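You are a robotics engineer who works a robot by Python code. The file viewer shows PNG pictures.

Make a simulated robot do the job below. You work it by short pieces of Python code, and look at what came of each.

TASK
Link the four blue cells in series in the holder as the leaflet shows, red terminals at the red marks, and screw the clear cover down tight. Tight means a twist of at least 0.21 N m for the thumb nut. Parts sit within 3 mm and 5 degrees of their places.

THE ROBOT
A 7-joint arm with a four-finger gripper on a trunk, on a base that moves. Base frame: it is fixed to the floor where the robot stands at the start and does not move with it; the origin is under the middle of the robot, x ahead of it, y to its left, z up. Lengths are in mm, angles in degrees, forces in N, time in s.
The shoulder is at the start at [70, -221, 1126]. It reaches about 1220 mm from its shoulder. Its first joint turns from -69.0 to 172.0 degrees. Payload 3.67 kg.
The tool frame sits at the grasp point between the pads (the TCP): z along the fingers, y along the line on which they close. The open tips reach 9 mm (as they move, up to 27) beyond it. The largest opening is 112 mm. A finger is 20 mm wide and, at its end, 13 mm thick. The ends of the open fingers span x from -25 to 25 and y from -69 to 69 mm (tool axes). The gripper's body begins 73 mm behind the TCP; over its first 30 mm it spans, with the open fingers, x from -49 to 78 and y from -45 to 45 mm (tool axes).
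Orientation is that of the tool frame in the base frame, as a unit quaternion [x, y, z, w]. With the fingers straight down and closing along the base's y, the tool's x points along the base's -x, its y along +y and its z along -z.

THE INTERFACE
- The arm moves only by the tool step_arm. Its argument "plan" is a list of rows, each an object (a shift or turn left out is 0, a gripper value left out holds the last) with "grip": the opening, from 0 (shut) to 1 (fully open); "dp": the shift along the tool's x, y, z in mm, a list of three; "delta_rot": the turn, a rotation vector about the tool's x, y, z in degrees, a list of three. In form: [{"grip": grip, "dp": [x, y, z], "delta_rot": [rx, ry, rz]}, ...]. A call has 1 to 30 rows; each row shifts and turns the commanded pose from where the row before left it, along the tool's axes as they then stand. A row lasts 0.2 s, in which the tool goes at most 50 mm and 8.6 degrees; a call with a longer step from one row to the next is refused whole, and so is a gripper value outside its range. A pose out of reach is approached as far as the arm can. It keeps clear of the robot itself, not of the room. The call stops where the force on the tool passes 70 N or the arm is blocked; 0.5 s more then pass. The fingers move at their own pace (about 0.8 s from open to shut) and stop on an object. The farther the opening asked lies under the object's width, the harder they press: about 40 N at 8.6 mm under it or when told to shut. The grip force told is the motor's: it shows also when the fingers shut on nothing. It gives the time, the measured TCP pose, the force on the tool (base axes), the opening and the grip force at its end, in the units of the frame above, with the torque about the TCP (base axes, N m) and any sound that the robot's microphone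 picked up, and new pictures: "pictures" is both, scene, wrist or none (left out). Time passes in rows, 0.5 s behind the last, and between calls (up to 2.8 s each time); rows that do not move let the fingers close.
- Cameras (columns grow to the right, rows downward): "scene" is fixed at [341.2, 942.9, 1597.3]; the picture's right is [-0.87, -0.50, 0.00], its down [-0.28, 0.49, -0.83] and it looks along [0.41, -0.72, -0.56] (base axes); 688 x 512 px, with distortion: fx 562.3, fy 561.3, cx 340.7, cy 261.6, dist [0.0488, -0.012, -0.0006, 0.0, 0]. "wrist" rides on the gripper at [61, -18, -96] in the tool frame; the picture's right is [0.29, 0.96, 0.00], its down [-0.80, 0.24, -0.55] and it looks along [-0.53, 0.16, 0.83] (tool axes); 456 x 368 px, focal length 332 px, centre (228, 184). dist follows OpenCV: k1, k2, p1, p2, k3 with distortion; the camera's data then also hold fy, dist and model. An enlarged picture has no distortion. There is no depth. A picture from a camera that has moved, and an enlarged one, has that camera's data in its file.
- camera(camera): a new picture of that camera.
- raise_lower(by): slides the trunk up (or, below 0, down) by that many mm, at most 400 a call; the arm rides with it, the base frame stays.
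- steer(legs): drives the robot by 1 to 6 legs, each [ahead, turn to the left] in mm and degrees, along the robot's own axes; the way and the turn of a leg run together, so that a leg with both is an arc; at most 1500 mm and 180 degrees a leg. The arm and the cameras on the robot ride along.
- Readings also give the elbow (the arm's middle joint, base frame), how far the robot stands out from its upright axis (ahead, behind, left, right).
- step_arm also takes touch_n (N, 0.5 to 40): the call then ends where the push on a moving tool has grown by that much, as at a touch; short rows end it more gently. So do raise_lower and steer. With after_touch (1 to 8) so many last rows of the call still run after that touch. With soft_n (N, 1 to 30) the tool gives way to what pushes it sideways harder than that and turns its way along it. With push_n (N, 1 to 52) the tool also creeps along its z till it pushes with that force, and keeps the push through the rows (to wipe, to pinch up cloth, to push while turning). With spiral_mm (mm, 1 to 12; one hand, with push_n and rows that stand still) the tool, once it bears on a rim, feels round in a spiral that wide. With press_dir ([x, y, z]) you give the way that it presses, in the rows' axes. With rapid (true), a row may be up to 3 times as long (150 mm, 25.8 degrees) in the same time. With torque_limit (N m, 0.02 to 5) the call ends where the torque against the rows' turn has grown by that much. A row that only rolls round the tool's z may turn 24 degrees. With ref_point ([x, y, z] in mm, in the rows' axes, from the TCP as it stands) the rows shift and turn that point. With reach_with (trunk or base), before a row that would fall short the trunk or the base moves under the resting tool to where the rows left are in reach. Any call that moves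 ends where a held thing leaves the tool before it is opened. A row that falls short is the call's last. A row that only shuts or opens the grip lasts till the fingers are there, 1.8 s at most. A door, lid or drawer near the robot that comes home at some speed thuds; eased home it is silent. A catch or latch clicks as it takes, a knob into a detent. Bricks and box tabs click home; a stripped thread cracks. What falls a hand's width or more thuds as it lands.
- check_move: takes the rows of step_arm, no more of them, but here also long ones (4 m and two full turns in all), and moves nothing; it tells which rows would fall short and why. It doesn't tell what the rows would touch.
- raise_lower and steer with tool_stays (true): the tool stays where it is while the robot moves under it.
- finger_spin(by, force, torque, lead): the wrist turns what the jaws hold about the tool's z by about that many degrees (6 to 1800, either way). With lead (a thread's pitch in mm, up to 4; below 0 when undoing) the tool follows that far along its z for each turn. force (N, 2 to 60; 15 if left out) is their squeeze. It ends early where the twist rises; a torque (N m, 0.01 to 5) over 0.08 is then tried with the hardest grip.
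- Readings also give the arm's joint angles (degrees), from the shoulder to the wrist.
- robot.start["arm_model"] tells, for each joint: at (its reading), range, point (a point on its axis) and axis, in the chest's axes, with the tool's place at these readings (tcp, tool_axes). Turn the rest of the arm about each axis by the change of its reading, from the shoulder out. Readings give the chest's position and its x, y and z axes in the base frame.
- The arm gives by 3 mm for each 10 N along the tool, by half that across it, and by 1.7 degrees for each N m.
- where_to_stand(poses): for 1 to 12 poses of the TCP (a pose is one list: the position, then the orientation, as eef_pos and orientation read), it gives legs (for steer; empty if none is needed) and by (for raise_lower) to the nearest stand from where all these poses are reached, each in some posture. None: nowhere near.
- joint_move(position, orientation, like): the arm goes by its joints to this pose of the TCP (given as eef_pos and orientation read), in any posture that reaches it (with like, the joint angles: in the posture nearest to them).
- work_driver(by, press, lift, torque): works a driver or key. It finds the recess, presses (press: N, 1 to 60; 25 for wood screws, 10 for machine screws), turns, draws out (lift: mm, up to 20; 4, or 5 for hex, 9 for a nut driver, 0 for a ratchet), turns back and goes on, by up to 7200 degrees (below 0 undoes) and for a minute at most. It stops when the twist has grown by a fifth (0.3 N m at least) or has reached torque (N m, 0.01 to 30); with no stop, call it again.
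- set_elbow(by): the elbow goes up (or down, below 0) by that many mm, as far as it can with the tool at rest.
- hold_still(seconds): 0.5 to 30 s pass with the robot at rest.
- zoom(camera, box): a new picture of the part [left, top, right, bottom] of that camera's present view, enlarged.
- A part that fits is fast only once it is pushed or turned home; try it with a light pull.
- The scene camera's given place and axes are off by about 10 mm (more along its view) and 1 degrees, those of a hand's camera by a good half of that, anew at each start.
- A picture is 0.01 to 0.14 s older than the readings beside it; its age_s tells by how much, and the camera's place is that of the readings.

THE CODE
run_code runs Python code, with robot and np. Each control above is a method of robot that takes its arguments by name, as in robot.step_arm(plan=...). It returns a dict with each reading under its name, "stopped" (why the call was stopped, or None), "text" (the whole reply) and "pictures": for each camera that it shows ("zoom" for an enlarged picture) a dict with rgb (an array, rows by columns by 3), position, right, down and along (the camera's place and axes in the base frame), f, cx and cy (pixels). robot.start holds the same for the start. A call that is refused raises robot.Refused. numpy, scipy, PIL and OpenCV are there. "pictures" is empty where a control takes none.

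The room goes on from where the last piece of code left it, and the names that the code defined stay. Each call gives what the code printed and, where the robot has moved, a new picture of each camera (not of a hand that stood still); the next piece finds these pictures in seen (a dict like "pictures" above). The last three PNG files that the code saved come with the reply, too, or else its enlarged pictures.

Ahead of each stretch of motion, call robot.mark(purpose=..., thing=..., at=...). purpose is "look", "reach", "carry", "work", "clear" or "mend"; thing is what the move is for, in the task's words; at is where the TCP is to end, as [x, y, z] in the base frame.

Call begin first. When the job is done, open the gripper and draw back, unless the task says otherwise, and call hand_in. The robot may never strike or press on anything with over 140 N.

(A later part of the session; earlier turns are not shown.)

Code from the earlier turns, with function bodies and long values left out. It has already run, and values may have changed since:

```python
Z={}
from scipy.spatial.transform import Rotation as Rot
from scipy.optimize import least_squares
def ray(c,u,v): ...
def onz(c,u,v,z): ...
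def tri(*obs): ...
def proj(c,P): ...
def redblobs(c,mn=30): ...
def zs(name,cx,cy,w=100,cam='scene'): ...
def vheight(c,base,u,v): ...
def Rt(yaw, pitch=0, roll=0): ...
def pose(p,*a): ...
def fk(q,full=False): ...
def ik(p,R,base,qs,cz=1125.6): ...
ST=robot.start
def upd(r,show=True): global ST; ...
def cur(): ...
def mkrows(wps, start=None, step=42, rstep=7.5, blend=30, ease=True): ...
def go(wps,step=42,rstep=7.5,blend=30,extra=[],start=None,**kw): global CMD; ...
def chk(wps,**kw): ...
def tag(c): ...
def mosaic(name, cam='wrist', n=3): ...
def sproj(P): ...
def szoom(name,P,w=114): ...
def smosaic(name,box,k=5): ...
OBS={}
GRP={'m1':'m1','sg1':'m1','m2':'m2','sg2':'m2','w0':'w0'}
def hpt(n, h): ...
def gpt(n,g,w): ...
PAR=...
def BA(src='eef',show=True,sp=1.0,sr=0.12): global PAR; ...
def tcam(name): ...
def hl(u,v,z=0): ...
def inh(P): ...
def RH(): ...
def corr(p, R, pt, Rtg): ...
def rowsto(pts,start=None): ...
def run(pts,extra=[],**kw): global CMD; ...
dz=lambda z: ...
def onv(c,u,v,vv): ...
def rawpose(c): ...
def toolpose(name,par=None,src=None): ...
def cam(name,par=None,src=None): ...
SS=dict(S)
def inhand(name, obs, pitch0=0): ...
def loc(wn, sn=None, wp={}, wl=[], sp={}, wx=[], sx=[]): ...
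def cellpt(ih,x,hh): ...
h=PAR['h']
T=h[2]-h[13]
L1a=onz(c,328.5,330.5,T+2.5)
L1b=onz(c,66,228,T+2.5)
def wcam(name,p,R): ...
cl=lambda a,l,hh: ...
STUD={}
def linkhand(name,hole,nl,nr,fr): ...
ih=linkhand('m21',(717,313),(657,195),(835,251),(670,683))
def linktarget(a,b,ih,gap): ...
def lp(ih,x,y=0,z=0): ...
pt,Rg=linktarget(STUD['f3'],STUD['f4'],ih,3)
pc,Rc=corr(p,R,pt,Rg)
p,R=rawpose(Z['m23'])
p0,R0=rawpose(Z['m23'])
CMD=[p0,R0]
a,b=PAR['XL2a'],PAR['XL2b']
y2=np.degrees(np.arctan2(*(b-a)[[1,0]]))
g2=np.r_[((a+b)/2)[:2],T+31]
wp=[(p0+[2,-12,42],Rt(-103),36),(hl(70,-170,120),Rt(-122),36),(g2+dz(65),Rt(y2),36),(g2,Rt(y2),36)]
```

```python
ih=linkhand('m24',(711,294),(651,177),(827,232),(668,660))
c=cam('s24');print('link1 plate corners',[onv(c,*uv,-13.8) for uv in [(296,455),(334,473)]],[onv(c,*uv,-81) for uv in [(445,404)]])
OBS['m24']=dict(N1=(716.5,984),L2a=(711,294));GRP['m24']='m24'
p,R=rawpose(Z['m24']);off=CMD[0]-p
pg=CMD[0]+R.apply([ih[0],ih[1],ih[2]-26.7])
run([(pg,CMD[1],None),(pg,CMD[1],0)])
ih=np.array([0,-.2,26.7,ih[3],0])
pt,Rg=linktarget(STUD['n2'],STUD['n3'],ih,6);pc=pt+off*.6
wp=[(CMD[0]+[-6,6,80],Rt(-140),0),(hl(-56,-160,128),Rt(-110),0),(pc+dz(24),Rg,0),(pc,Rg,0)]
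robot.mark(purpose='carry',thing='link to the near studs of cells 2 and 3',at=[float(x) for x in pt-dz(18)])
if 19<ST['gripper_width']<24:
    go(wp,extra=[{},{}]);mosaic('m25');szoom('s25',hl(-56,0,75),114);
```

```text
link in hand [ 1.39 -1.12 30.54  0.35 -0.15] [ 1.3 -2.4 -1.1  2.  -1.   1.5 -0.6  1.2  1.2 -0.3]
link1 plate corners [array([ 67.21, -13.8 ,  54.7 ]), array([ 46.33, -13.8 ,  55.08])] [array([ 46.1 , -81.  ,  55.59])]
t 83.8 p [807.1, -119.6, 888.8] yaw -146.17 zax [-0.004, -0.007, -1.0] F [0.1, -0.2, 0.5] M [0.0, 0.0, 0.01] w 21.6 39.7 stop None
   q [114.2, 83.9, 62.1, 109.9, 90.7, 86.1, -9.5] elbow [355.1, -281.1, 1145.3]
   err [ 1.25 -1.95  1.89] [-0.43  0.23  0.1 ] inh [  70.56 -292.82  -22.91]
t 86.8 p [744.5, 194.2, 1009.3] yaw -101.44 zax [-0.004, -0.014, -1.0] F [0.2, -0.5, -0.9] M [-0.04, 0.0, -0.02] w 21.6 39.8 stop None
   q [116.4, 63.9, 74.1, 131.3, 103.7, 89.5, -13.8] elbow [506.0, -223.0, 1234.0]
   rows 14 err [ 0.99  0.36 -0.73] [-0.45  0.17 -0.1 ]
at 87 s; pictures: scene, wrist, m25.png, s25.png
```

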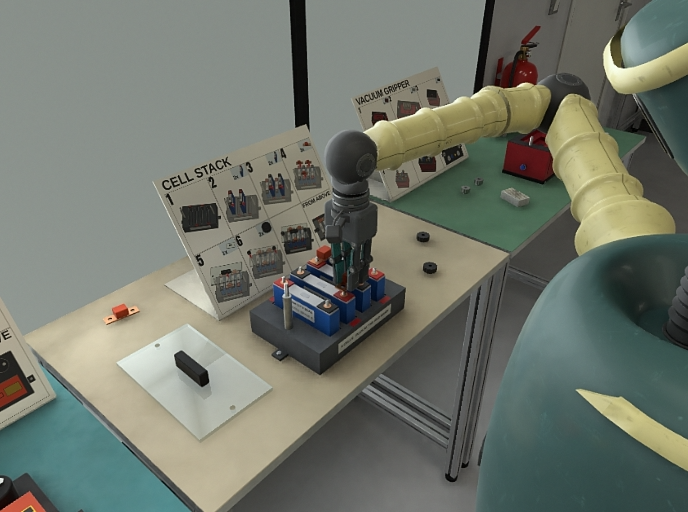

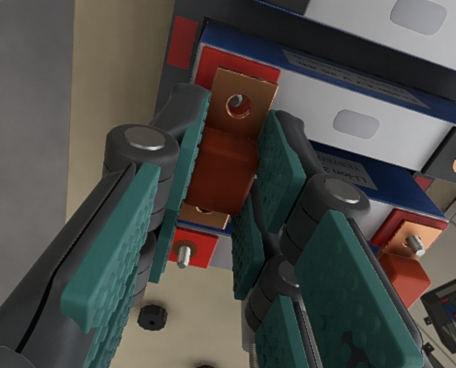

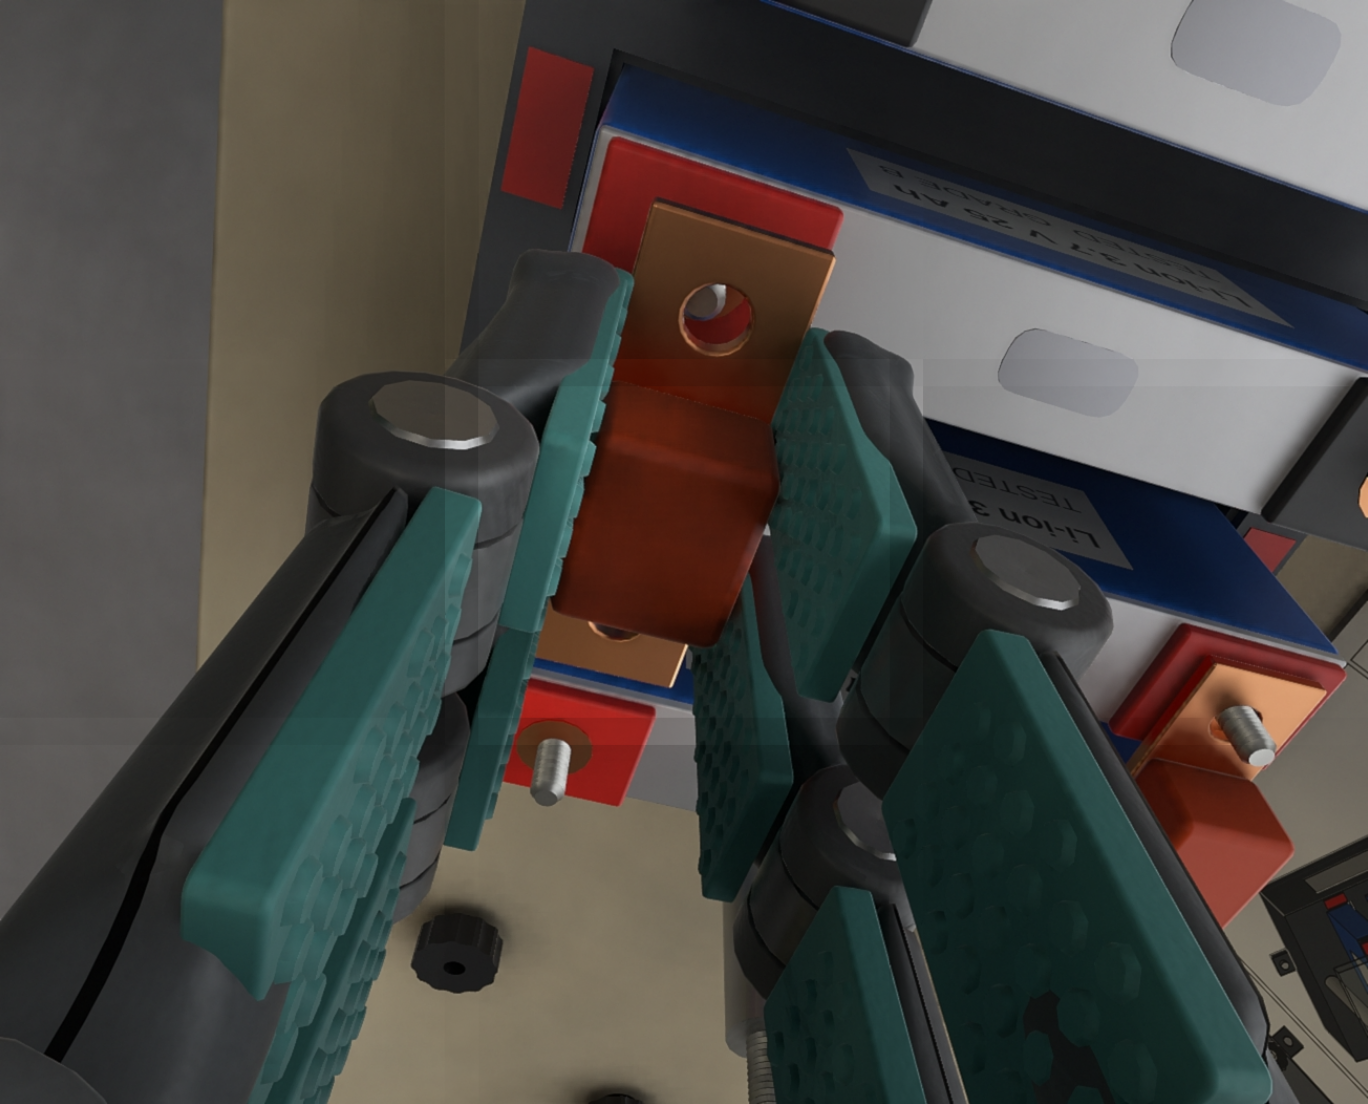

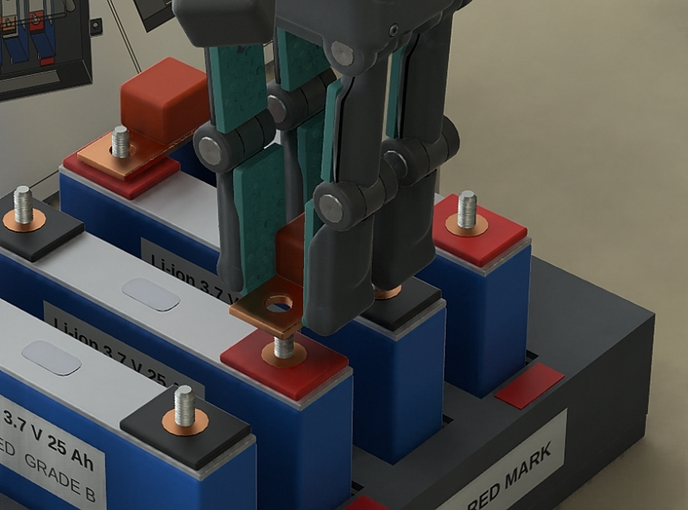

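```python
ih=linkhand('m25',(715.5,319),(655,202),(834,258),(671,687))
p,R=loc('m25','s25',wp={'s2nL':(615,49),'R2':(546.5,129)},wx=[(STUD['n2'],(703,300)),(STUD['n2'],(703,300)),(STUD['n4'],(546.5,797)),(STUD['f3'],(1262,757))],
   sp={'g.p-':(342,54),'g.k+':(210,151),'g.k-':(329.5,208.5)},sx=[(lp(ih,23),(279,304))])
print([inh(p+R.apply(lp(ih,x))) for x in (23,-23)],inh(STUD['n2']),inh(STUD['n3']))
pt,Rg=linktarget(STUD['n2'],STUD['n3'],ih,3);pc,Rc=corr(p,R,pt,Rg);d=RH().inv().apply(pc-CMD[0]);print(d,(Rc*CMD[1].inv()).as_rotvec(degrees=True))
if np.linalg.norm(d[:2])<2.6:
    run([(pc-dz(z),Rc,0) for z in [0,1.5,3.5,6,8.5,11,13,14.5,16,17,18,19,20]],touch_n=7)
    mosaic('m26');szoom('s26',hl(-56,0,75),114);p,R=rawpose(Z['m26']);print([inh(p+R.apply(lp(ih,x,0,2.5))) for x in (23,-23)])
```

```text
link in hand [-0.18 -0.13 26.55  0.21 -0.13] [ 1.6 -1.5 -1.5  1.6 -0.9  0.6 -0.8  0.7  0.7 -0.3]
loc [ 0.03 -0.78 -1.22 -0.    0.06 -0.08] res [ 0.3  0.2 -0.2  0.2 -0.   0.4 -0.   0.4 -0.9 -1.1 -1.1 -0.3  1.2  0.3  0.3 -0.1  1.7 -0.   0.5  0.3]
[array([-54.69,  23.71,  70.26]), array([-54.44, -22.28,  70.79])] [-56.15  23.18  63.9 ] [-55.81 -23.58  63.9 ]
[-1.48 -1.23 -1.12] [ 0.62 -0.27  0.12]
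t 90.1 p [743.0, 193.1, 993.7] yaw -101.45 zax [-0.002, -0.001, -1.0] F [-1.0, -0.9, 1.9] M [-0.07, 0.0, -0.01] w 21.6 39.4 stop stopped in row 13: the force on the tool changed by as much as was asked; the commanded pose now lies on the row's line, as far along as the tool got
   q [115.6, 64.6, 73.1, 132.0, 102.2, 87.8, -13.9] elbow [506.1, -223.3, 1226.8]
   err [1.19 0.16 4.79] [-0.35  0.3  -0.22] inh [-55.98   0.23  81.99]
 ["stopped in row 13: the force on the tool changed by as much as was asked; the commanded pose now lies on the row's line, as far along as the tool got"]
[array([-56.3 ,  23.08,  53.13]), array([-55.99, -22.92,  53.07])]
at 90 s; pictures: scene, wrist, m26.png, s26.png
```

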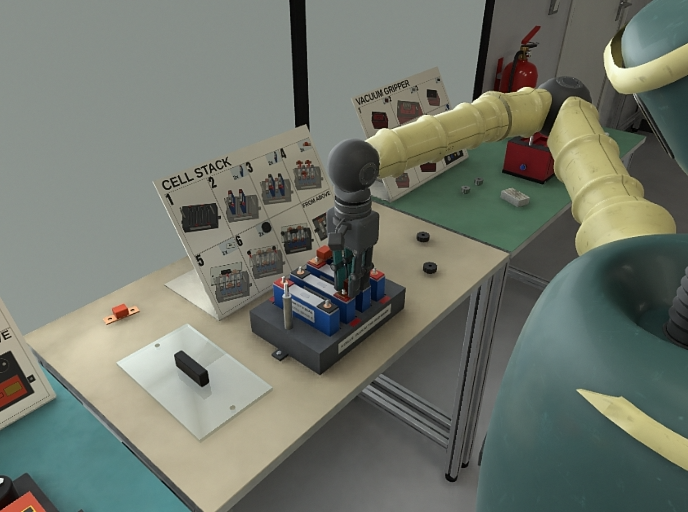

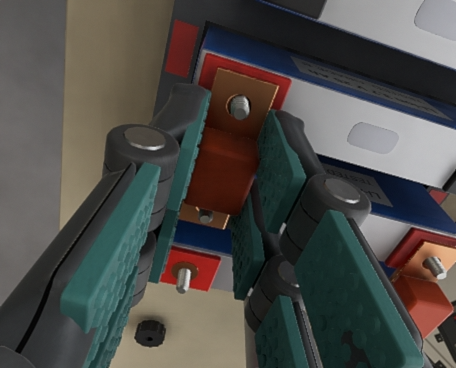

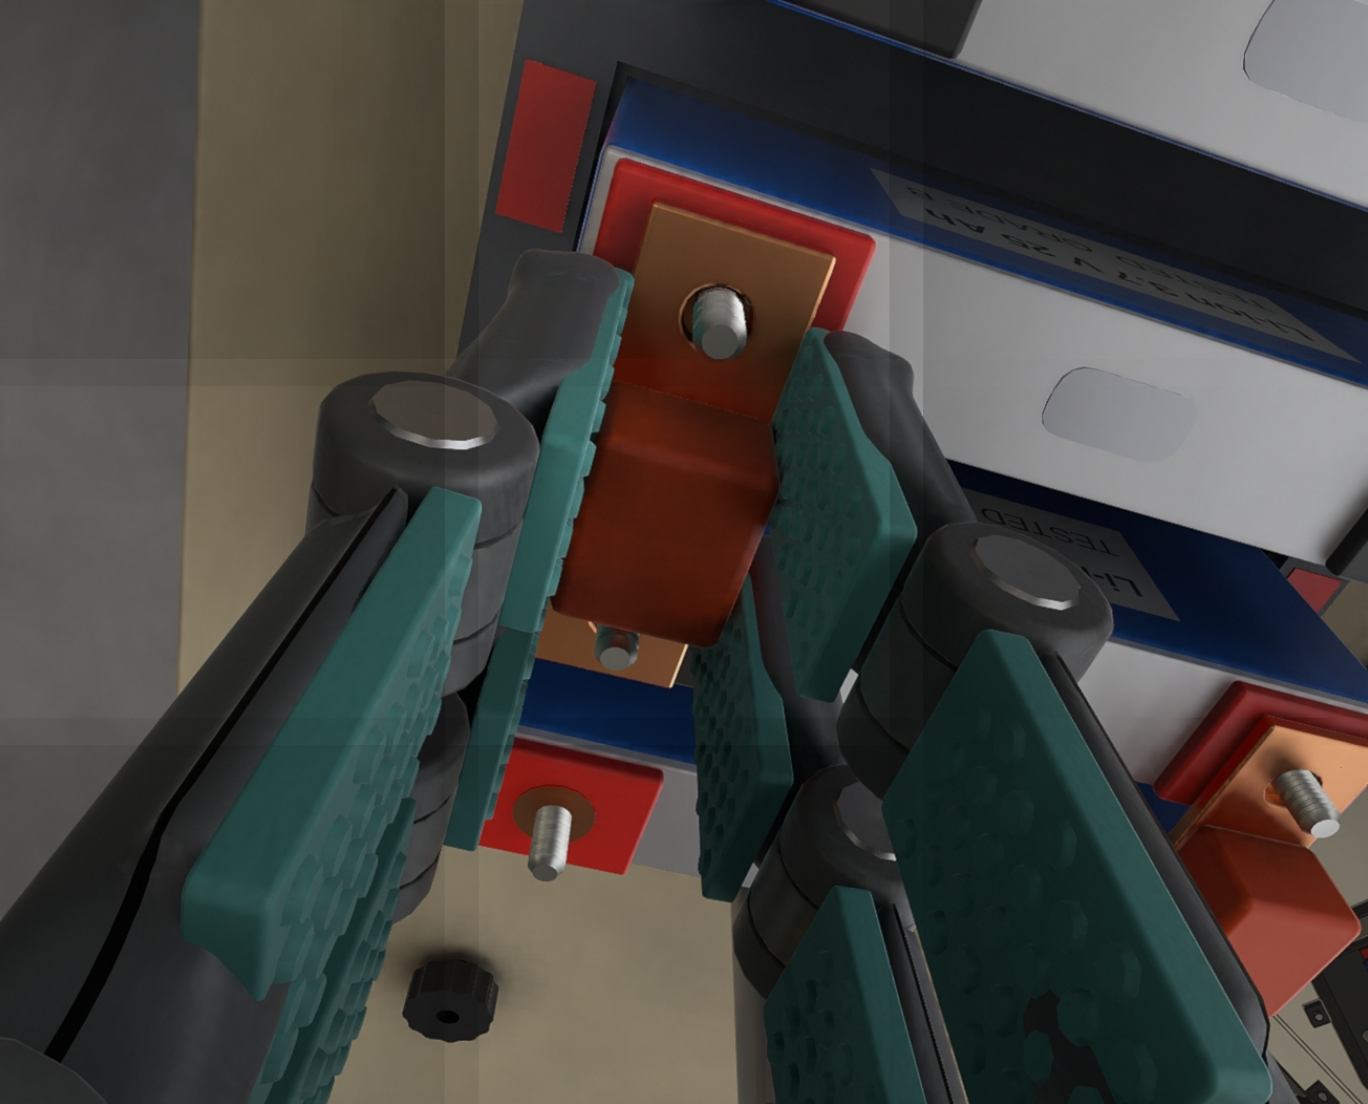

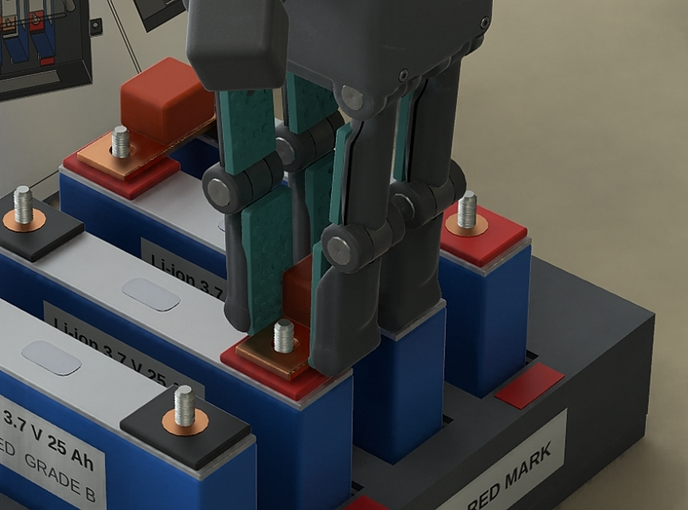

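```python
SS.update({k:cam('s2')[k] for k in ['position','right','down','along']})
a,b=PAR['XLF1'],PAR['XLF2'];ev=np.array([np.sin(np.radians(11.9)),np.cos(np.radians(11.9)),0]);nl=np.cross(ev,b-a);nl/=np.linalg.norm(nl)
def onleaf(c,uv):
    o,d=ray(c,*uv);return o+d*((a-o)@nl)/(d@nl)
TL,TR,BL=onleaf(SS,(153.5,177)),onleaf(SS,(305,125)),onleaf(SS,(220,318));print(TL,TR,BL)
def leafdist(X):
    e1=(TR-TL);e2=(BL-TL);s=np.clip((X-TL)@e1/(e1@e1),0,1);t=np.clip((X-TL)@e2/(e2@e2),0,1);return np.linalg.norm(X-TL-s*e1-t*e2)
L1=(L1a+L1b)/2;y1=np.degrees(np.arctan2(*(L1b-L1a)[[1,0]]));print(L1,y1)
base=(212,457,-1.05)
for pit in [0,8,12]:
  for qs in [np.array([98.2,9.2,77.8,51.9,102.7,86.3,-23.9]),np.array([90,15,85,60,95,88,-24.])]:
    g=np.r_[L1[:2],T+5.5]-Rt(y1,pit).apply([0,0,27]);q,e,el=ik(g,Rt(y1,pit),base,qs);wr=g-Rt(y1,pit).apply([0,0,221.5])
    ds=[leafdist(el+(wr-el)*t) for t in np.linspace(0,1,21)];print(pit,q.round(0),el.round(0),round(min(ds)),np.argmin(ds)/20)
el=np.array(ST['elbow']);wr=cur()[0]+dz(221.5);c=szoom('arm',(el+wr*3)/4,200);c=cam('arm')
for t in [.6,.7,.8,.9,1]:
    X=el+(wr-el)*t;print(t,proj(c,X),'px/mm',c['f']/((X-c['position'])@c['along']))
```

```text
[1138.98  258.45 1129.64] [1050.39 -142.52 1122.78] [989.92 293.15 867.24]
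[1176.95  376.07  862.27] -112.54089969898536
0 [ 97.  17.  74.  58. 103.  82. -29.] [ 781.  109. 1176.] 70 0.8
0 [ 94.  17.  80.  58.  98.  84. -29.] [ 782.  105. 1155.] 68 0.75
8 [ 98.  12.  69.  53. 104.  87. -30.] [ 789.  152. 1185.] 93 0.7
8 [ 96.  12.  74.  53.  99.  89. -30.] [ 790.  147. 1168.] 89 0.7
12 [ 98.   9.  66.  50. 105.  89. -31.] [ 792.  176. 1187.] 104 0.7
12 [ 96.  10.  72.  50. 100.  91. -31.] [ 793.  170. 1172.] 101 0.7
0.6 [446.92 223.4 ] px/mm 1.9334769710957078
0.7 [373.47 243.69] px/mm 1.9732129437899095
0.8 [296.93 264.84] px/mm 2.0146164597514185
0.9 [217.11 286.89] px/mm 2.0577947378703954
1 [133.8 309.9] px/mm 2.1028643902345197
at 90 s; pictures: arm.png
```

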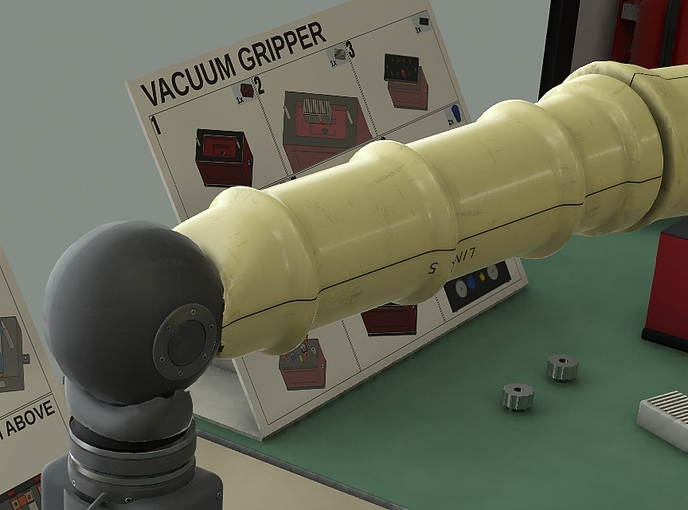

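```python
p0,R0=rawpose(Z['m26']);CMD=[p0,R0]
robot.mark(purpose='clear',thing='link on cells 2 and 3',at=[float(x) for x in p0+dz(28)])
run([(p0-dz(.3),R0,36),(p0-dz(.3),R0,36),(p0+dz(8),R0,36),(p0+dz(28),R0,36)])
Rg1=Rt(y1,6);g1=np.r_[L1[:2],T+5]-Rg1.apply([0,0,27])
robot.mark(purpose='reach',thing='link (third)',at=[float(x) for x in g1])
wp=[(p0+[8,12,58],Rt(-102),36),([930,390,1050],Rt(-108,4),40),([1150,415,985],Rg1,40),(g1+Rg1.apply([0,0,-38]),Rg1,40)]
chk(wp+[(g1,Rg1)])
go(wp,step=40);mosaic('m27');smosaic('s27',[250,220,440,380]);szoom('s27b',L1+dz(40),130);
```

```text
t 91.7 p [743.5, 192.8, 1020.2] yaw -101.45 zax [-0.003, 0.0, -1.0] F [1.1, 0.3, 0.0] M [0.03, 0.0, 0.01] w 36.1 0.1 stop None
   q [117.9, 64.4, 74.2, 131.2, 105.1, 89.6, -14.3] elbow [504.7, -223.8, 1238.2]
   err [ 0.49 -0.39 -1.66] [0.14 0.08 0.06] inh [-55.43   0.04 108.49]
every row is in reach
t 95.3 p [1179.2, 385.7, 929.7] yaw -112.36 zax [-0.039, -0.093, -0.995] F [0.5, -0.4, 0.1] M [0.05, -0.01, 0.0] w 40.2 0.0 stop None
   q [99.7, 12.7, 71.2, 53.8, 104.6, 87.5, -30.1] elbow [785.0, 144.4, 1204.4]
   rows 16 err [-0.36  3.35  0.28] [ 0.2  -0.07  0.17]
at 95 s; pictures: scene, wrist, m27.png, s27.png, s27b.png
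```

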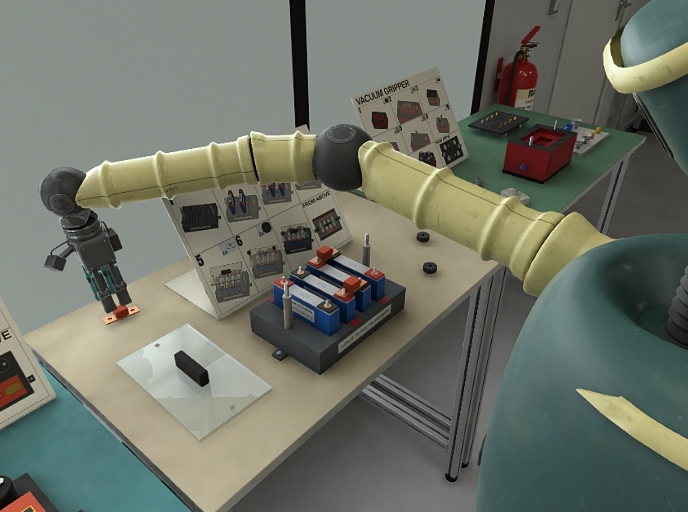

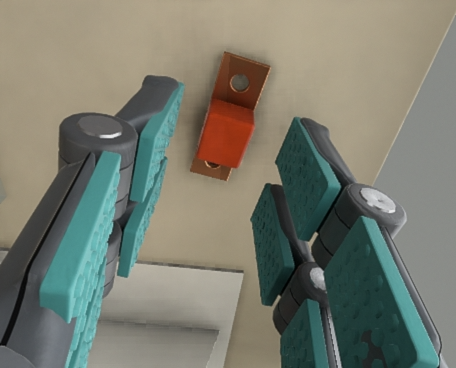

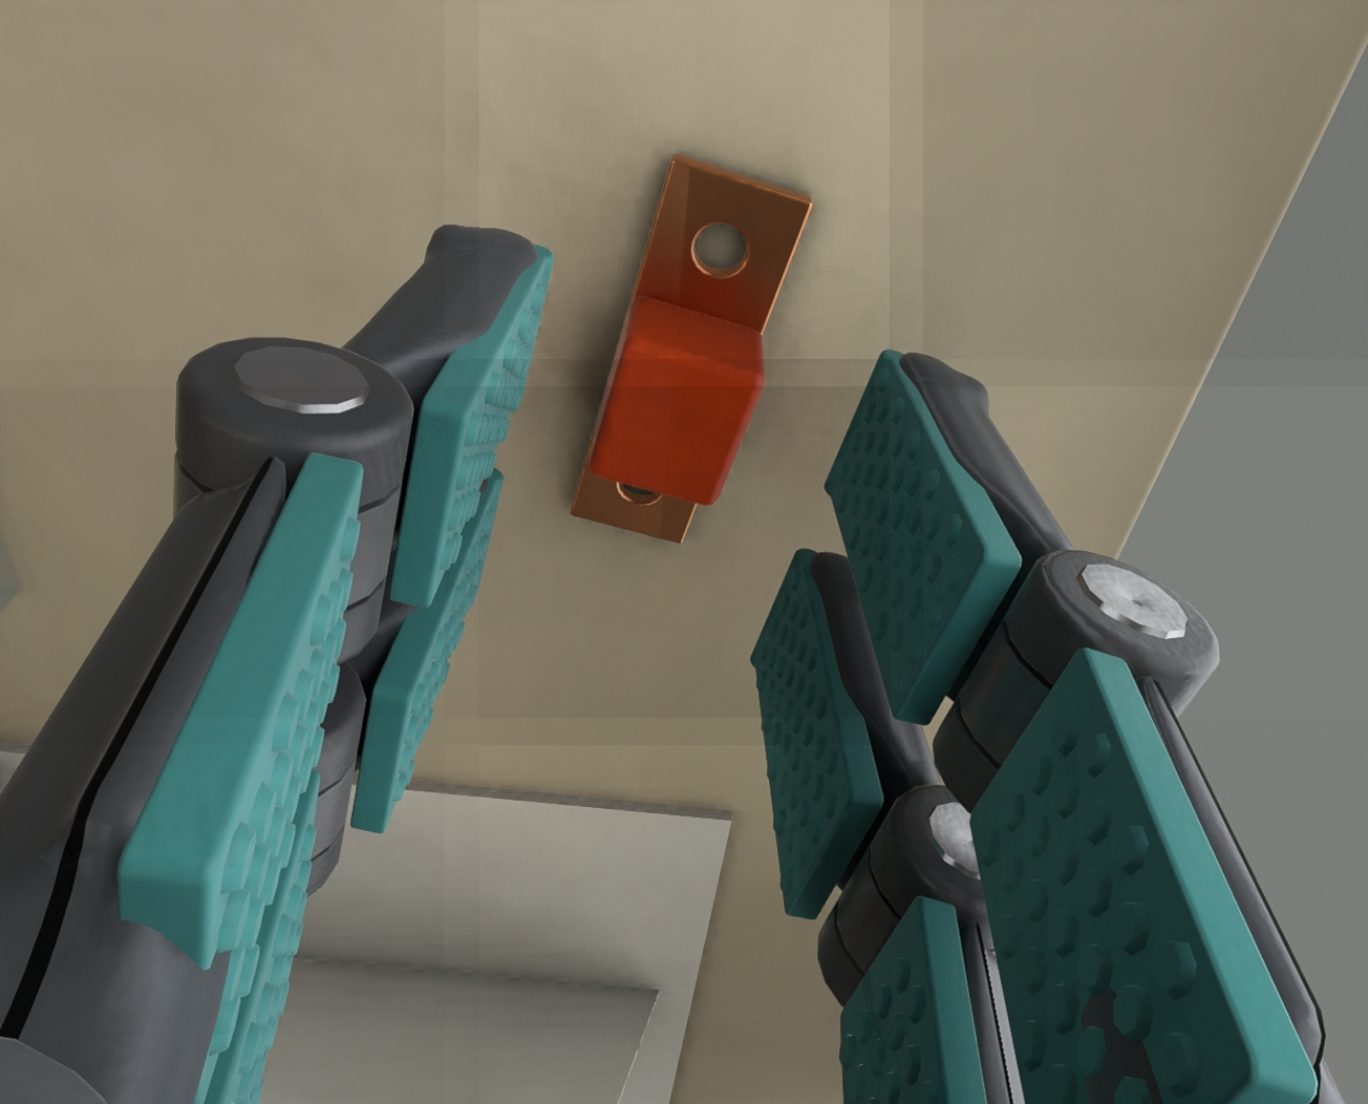

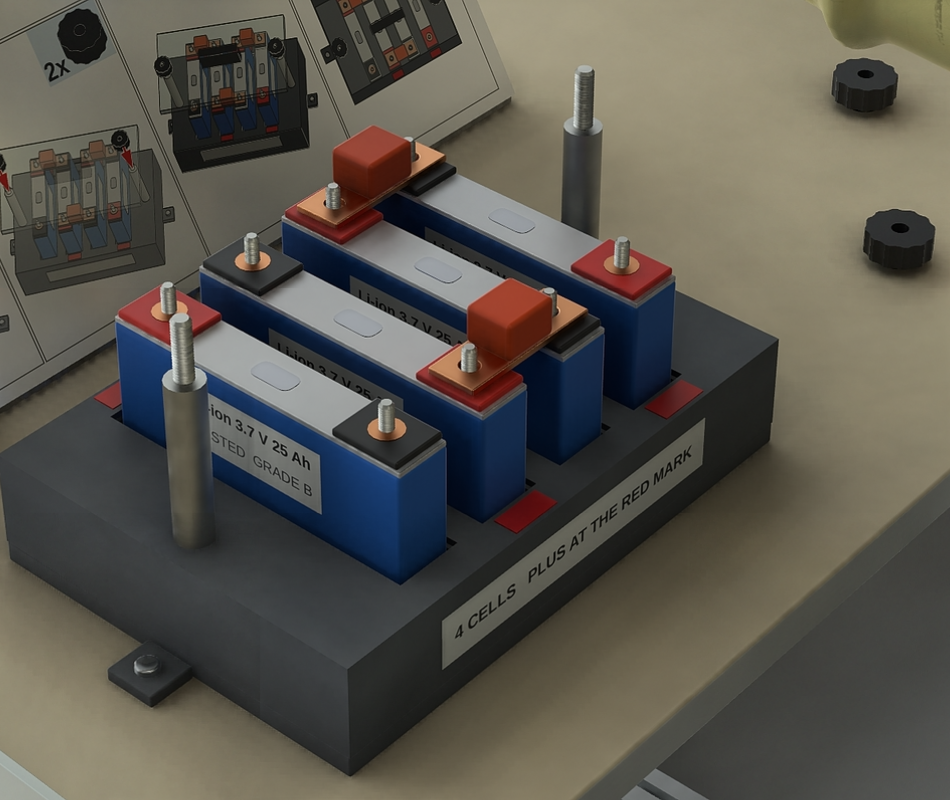

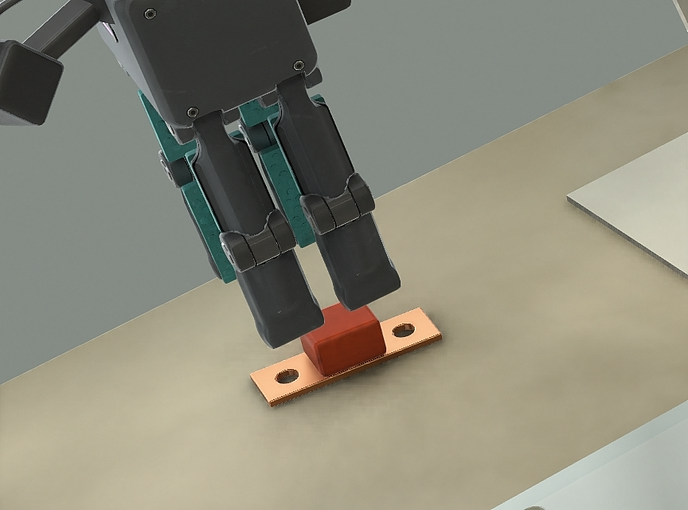

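```python
def linkhand(name,hole,nl,nr,fr,pitch0=0):
    c=tcam(name);pts=np.array([[23,0,0],[33.6,-10.7,0],[33.6,10.7,0],[-33.6,10.7,0]]);uv=np.array([hole,nl,nr,fr])
    f=lambda x:np.r_[((proj(c,x[:3]+Rot.from_euler('yz',x[3:5],degrees=True).apply(pts))-uv)*np.array([[2],[1],[1],[1]])).ravel(),(x[3]-pitch0)/.3,x[4]/.5]
    s=least_squares(f,[0,0,28,0,0]);print('link in hand',s.x,s.fun.round(1));return s.x
ih=linkhand('m27',(720,250.5),(674,155),(812,198),(682,543),6)
p,R=rawpose(Z['m27']);print(R.inv().apply(L1-p))
pg=CMD[0]+R.apply([ih[0],ih[1]+.2,ih[2]-29])
go([((CMD[0]+pg)/2+R.apply([ih[0]/2,ih[1]/2,0]),CMD[1],33),(pg,CMD[1],33)],step=20,extra=[{'grip':0.0}])
ih=np.array([0,-.2,29,ih[3],0])
pt,Rg=linktarget(STUD['f1'],STUD['f2'],ih,7);pc=pt+[0,-.5,1]
wp=[(CMD[0]+[-4,15,65],Rg1,0),([1090,410,1020],Rt(-110,6),0),(hl(66,130,130),Rt(-104,6),0),(pc+dz(24),Rg,0),(pc,Rg,0)]
robot.mark(purpose='carry',thing='link to the far studs of cells 1 and 2',at=[float(x) for x in pt-dz(18)])
if 19<ST['gripper_width']<24:
    go(wp,extra=[{},{}]);mosaic('m28');szoom('s28',hl(56,46,75),114);smosaic('s28b',[110,315,280,445]);
```

```text
link in hand [-1.79  1.89 66.32  6.18 -0.02] [ 0.9 -4.5 -1.9  3.1  0.1  4.4  0.1  1.6  0.6 -0. ]
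[-3.63  1.67 68.5 ]
t 96.5 p [1179.7, 379.5, 891.5] yaw -112.36 zax [-0.039, -0.093, -0.995] F [0.4, -0.1, 1.0] M [0.03, 0.0, -0.01] w 21.7 39.4 stop None
   q [97.7, 13.2, 70.5, 54.1, 103.8, 85.3, -30.1] elbow [786.8, 140.9, 1183.3]
   rows 3 err [ 0.33  3.06 -0.96] [ 0.2  -0.07  0.17]
t 99.9 p [860.6, 216.6, 1014.1] yaw -102.53 zax [-0.018, -0.102, -0.995] F [0.1, 0.2, -0.4] M [0.0, -0.04, -0.04] w 21.7 39.4 stop None
   q [115.3, 51.6, 71.6, 115.6, 102.7, 90.7, -17.6] elbow [592.7, -156.5, 1265.1]
   rows 16 err [-2.03 -0.82 -0.85] [ 0.2  -0.29  0.02]
at 100 s; pictures: scene, wrist, m28.png, s28.png, s28b.png
```

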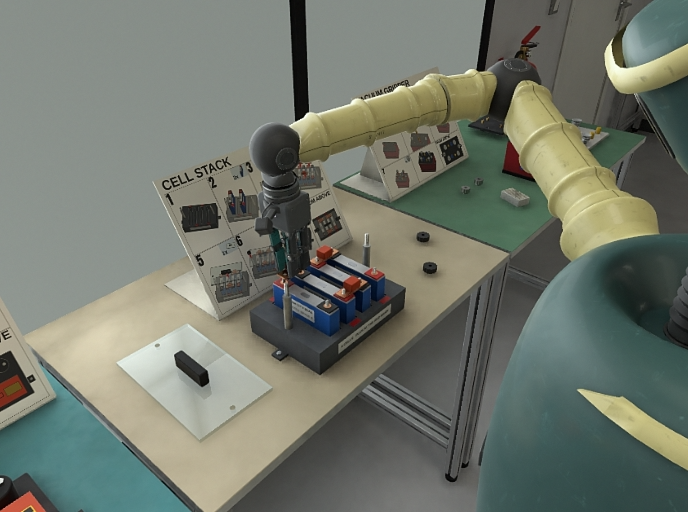

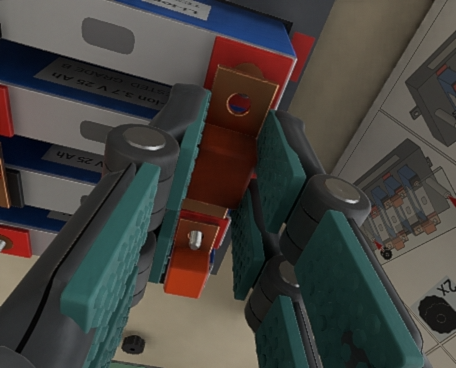

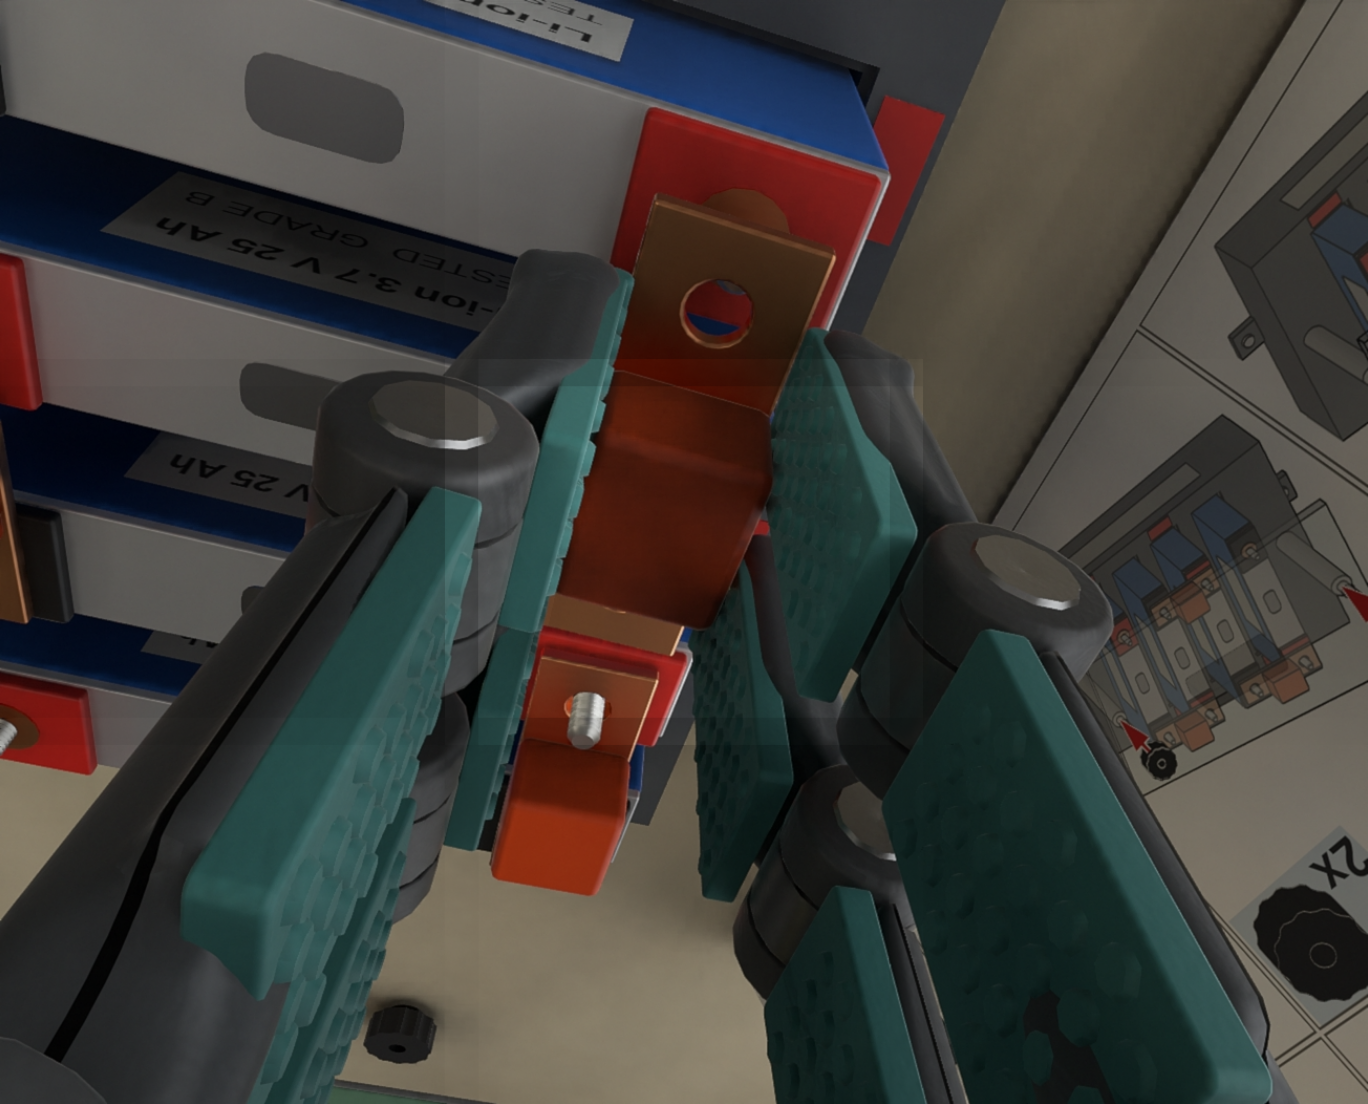

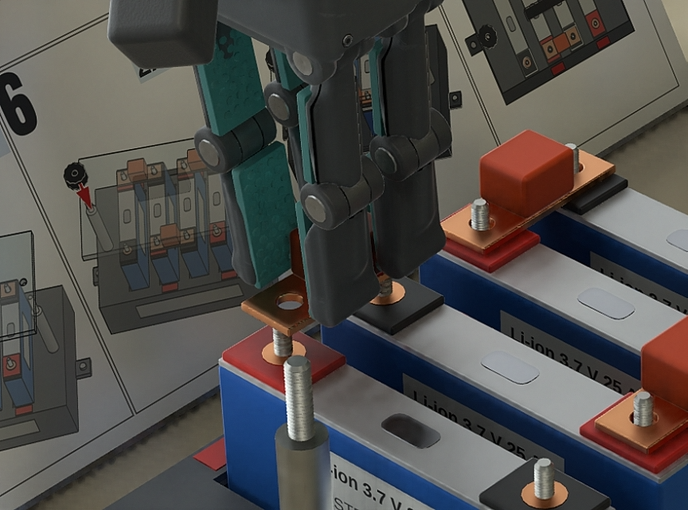

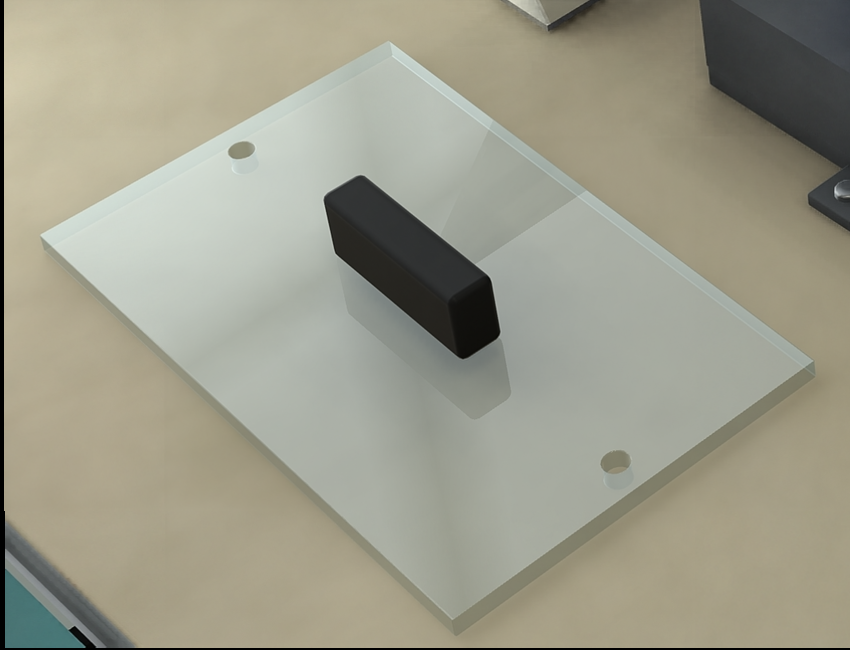

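```python
ih=linkhand('m28',(716.5,314),(655,198),(836,255),(670,655),6)
c=cam('s27')
for n,uv in dict(f2=(251.5,235.5),f1=(167.5,285)).items(): print(inh(onz(c,*uv,h[2]+63.9)))
p,R=loc('m28','s28',wp={'s1fL':(880,68),'FRt':(648,825)},wx=[(STUD['f3'],(583,740)),(STUD['f1'],(734,272))],
   sp={'g.k+':(208,154),'g.k-':(316,209)},sx=[(lp(ih,23),(290,301))])
print([inh(p+R.apply(lp(ih,x))) for x in (23,-23)],inh(STUD['f1']),inh(STUD['f2']))
pt,Rg=linktarget(STUD['f1'],STUD['f2'],ih,3.5);pc,Rc=corr(p,R,pt,Rg);d=RH().inv().apply(pc-CMD[0]);print(d,(Rc*CMD[1].inv()).as_rotvec(degrees=True))
if np.linalg.norm(d[:2])<3.5:
    run([(pc-dz(z),Rc,0) for z in [-1,.5,2,4,6.5,9,11.5,13.5,15,16.5,17.5,18.5,19.5,20.5,21.5]],touch_n=7)
    mosaic('m29');szoom('s29',hl(56,46,75),114);p,R=rawpose(Z['m29']);print([inh(p+R.apply(lp(ih,x,0,2.5))) for x in (23,-23)])
```

```text
link in hand [ 0.59 -0.38 29.14  6.38  0.2 ] [ 0.8 -2.6 -0.8  2.1 -0.7  1.8 -0.1  1.5  1.3  0.4]
[55.54 23.27 63.9 ]
[56.14 68.35 63.9 ]
loc [ 0.16 -0.22 -0.15 -0.02  0.05 -0.02] res [-1.7 -1.2 -0.   0.3 -1.5  0.2  3.9  2.2  0.8 -0.9  0.5 -0.1 -0.4 -1.8]
[array([53.64, 66.9 , 73.3 ]), array([52.87, 20.91, 72.91])] [56.14 68.35 63.9 ] [55.54 23.27 63.9 ]
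[ 2.69  2.15 -3.23] [-0.43  0.32  0.21]
t 101.5 p [864.8, 219.9, 1009.1] yaw -101.87 zax [-0.024, -0.112, -0.993] F [-2.0, 0.5, 0.0] M [-0.03, 0.08, 0.03] w 21.7 39.7 stop stopped in row 6: the force on the tool changed by as much as was asked; the commanded pose now lies on the row's line, as far along as the tool got
   q [115.0, 50.7, 71.2, 114.9, 102.4, 90.7, -18.1] elbow [597.1, -153.7, 1265.4]
   err [-0.91  0.92 18.88] [ 0.02 -0.18  0.44] inh [57.8  51.31 97.39]
 ["stopped in row 6: the force on the tool changed by as much as was asked; the commanded pose now lies on the row's line, as far along as the tool got"]
[array([57.38, 71.49, 65.91]), array([57.14, 25.49, 66.09])]
at 102 s; pictures: scene, wrist, m29.png, s29.png
```

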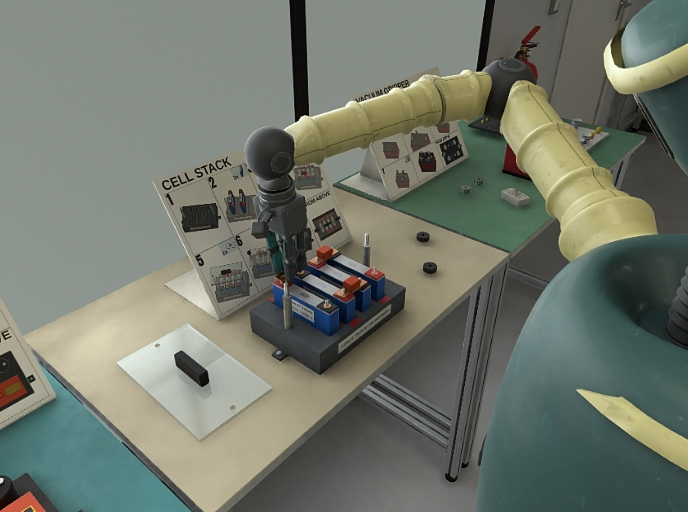

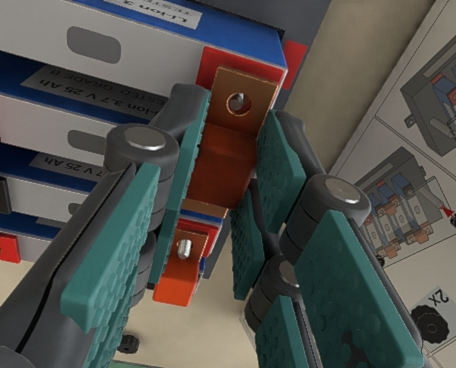

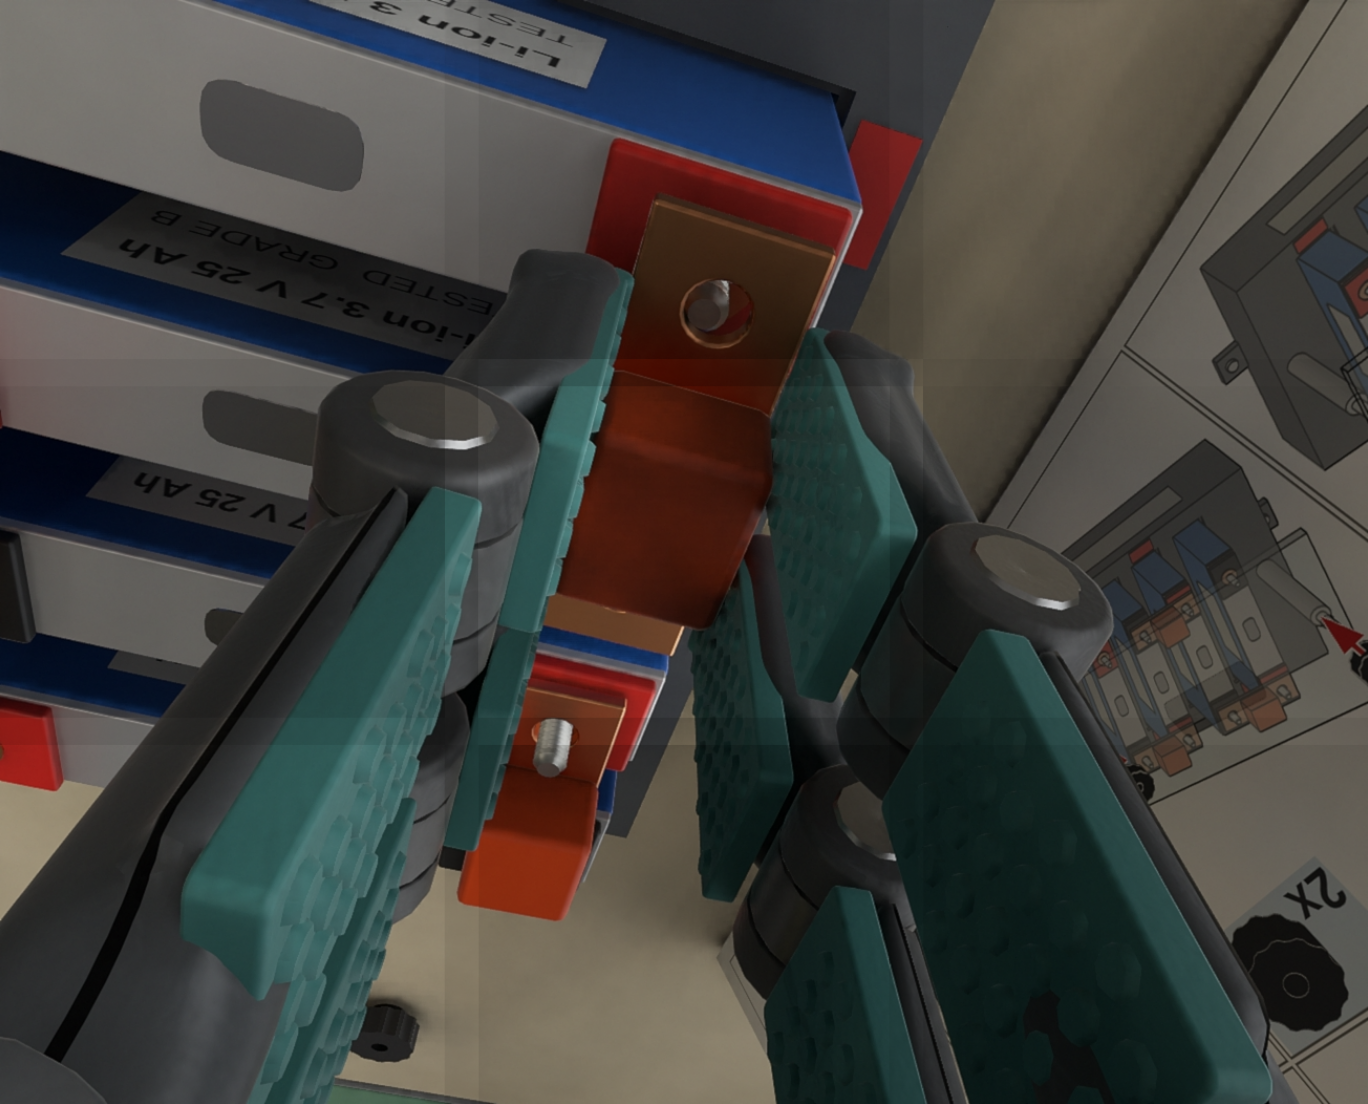

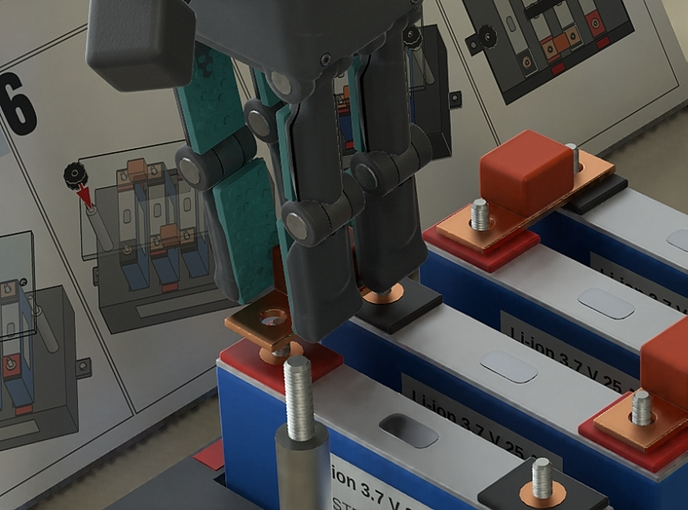

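```python
c=cam('s29');print('n1,n2',[inh(onz(c,*uv,h[2]+63.9)) for uv in [(541,461),(641,393)]], 'before',[inh(onz(c,*uv,h[2]+63.9)) for uv in [(543.5,461),(643.5,394.5)]])
print('washers',[inh(onz(c,*uv,h[2]+52)) for uv in [(281,353),(382,292)]],'vents',[inh(onz(c,*uv,h[2]+48.6)) for uv in [(408.5,430.5),(509,365.5)]])
p,R=loc('m29','s29',wp={'s1fL':(857,92),'FRt':(626,838)},wx=[(STUD['f3'],(549.5,768))],
   sp={'g.k+':(191,173),'g.k-':(297,227),'g.p-':(283,85)},sx=[(lp(ih,23),(273,318))])
print([inh(p+R.apply(lp(ih,x))) for x in (23,-23)],'stud',inh(onz(wcam('m29',p,R),706,311,h[2]+63.9)))
zs('zz',239,104,60,'wrist');
```

```text
n1,n2 [array([-54.56,  68.66,  63.9 ]), array([-54.78,  22.99,  63.9 ])] before [array([-55.13,  68.17,  63.9 ]), array([-55.87,  23.08,  63.9 ])]
washers [array([56.69, 69.26, 52.  ]), array([56.38, 23.55, 52.  ])] vents [array([ 0.58, 69.19, 48.6 ]), array([ 0.33, 23.32, 48.6 ])]
loc [-0.43 -0.09 -0.75 -0.06  0.01  0.  ] res [-0.2  0.4  0.4  0.1 -0.4  0.8 -0.4 -0.9  1.   0.   0.3 -0.5 -0.  -1.9]
[array([56.98, 71.29, 67.64]), array([56.74, 25.29, 67.87])] stud [56.13 69.38 63.9 ]
at 102 s; pictures: 448_zoom.png
```

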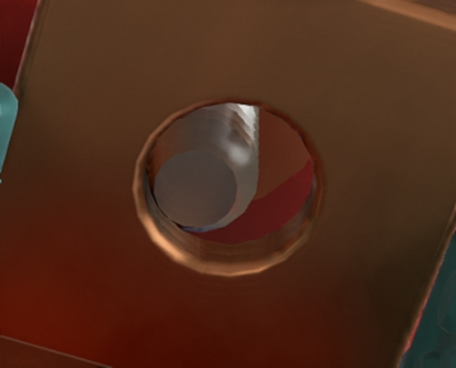

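```python
CMD=[p,R];pc=p+RH().apply([-.5,-1.7,0])
run([(pc-dz(z),R,0) for z in [-.8,-.3,.8,2,4,6.5,9,11,12.5,13.5,14.5,15.5,16.5,17.5]],touch_n=7)
mosaic('m30');szoom('s30',hl(56,46,75),114);p,R=rawpose(Z['m30']);print([inh(p+R.apply(lp(ih,x,0,2.5))) for x in (23,-23)])
```

```text
t 104.3 p [865.6, 217.2, 996.9] yaw -101.96 zax [-0.02, -0.109, -0.994] F [-0.6, 0.6, 2.1] M [0.06, 0.05, -0.03] w 21.7 40.0 stop stopped in row 11: the force on the tool changed by as much as was asked; the commanded pose now lies on the row's line, as far along as the tool got
   q [114.5, 50.9, 70.6, 115.2, 101.7, 89.7, -18.0] elbow [598.0, -154.0, 1262.0]
   err [ 2.21 -1.02  5.92] [ 0.28 -0.27 -0.07] inh [59.13 48.83 85.19]
 ["stopped in row 11: the force on the tool changed by as much as was asked; the commanded pose now lies on the row's line, as far along as the tool got"]
[array([58.03, 69.72, 54.54]), array([57.73, 23.72, 54.46])]
at 104 s; pictures: scene, wrist, m30.png, s30.png
```

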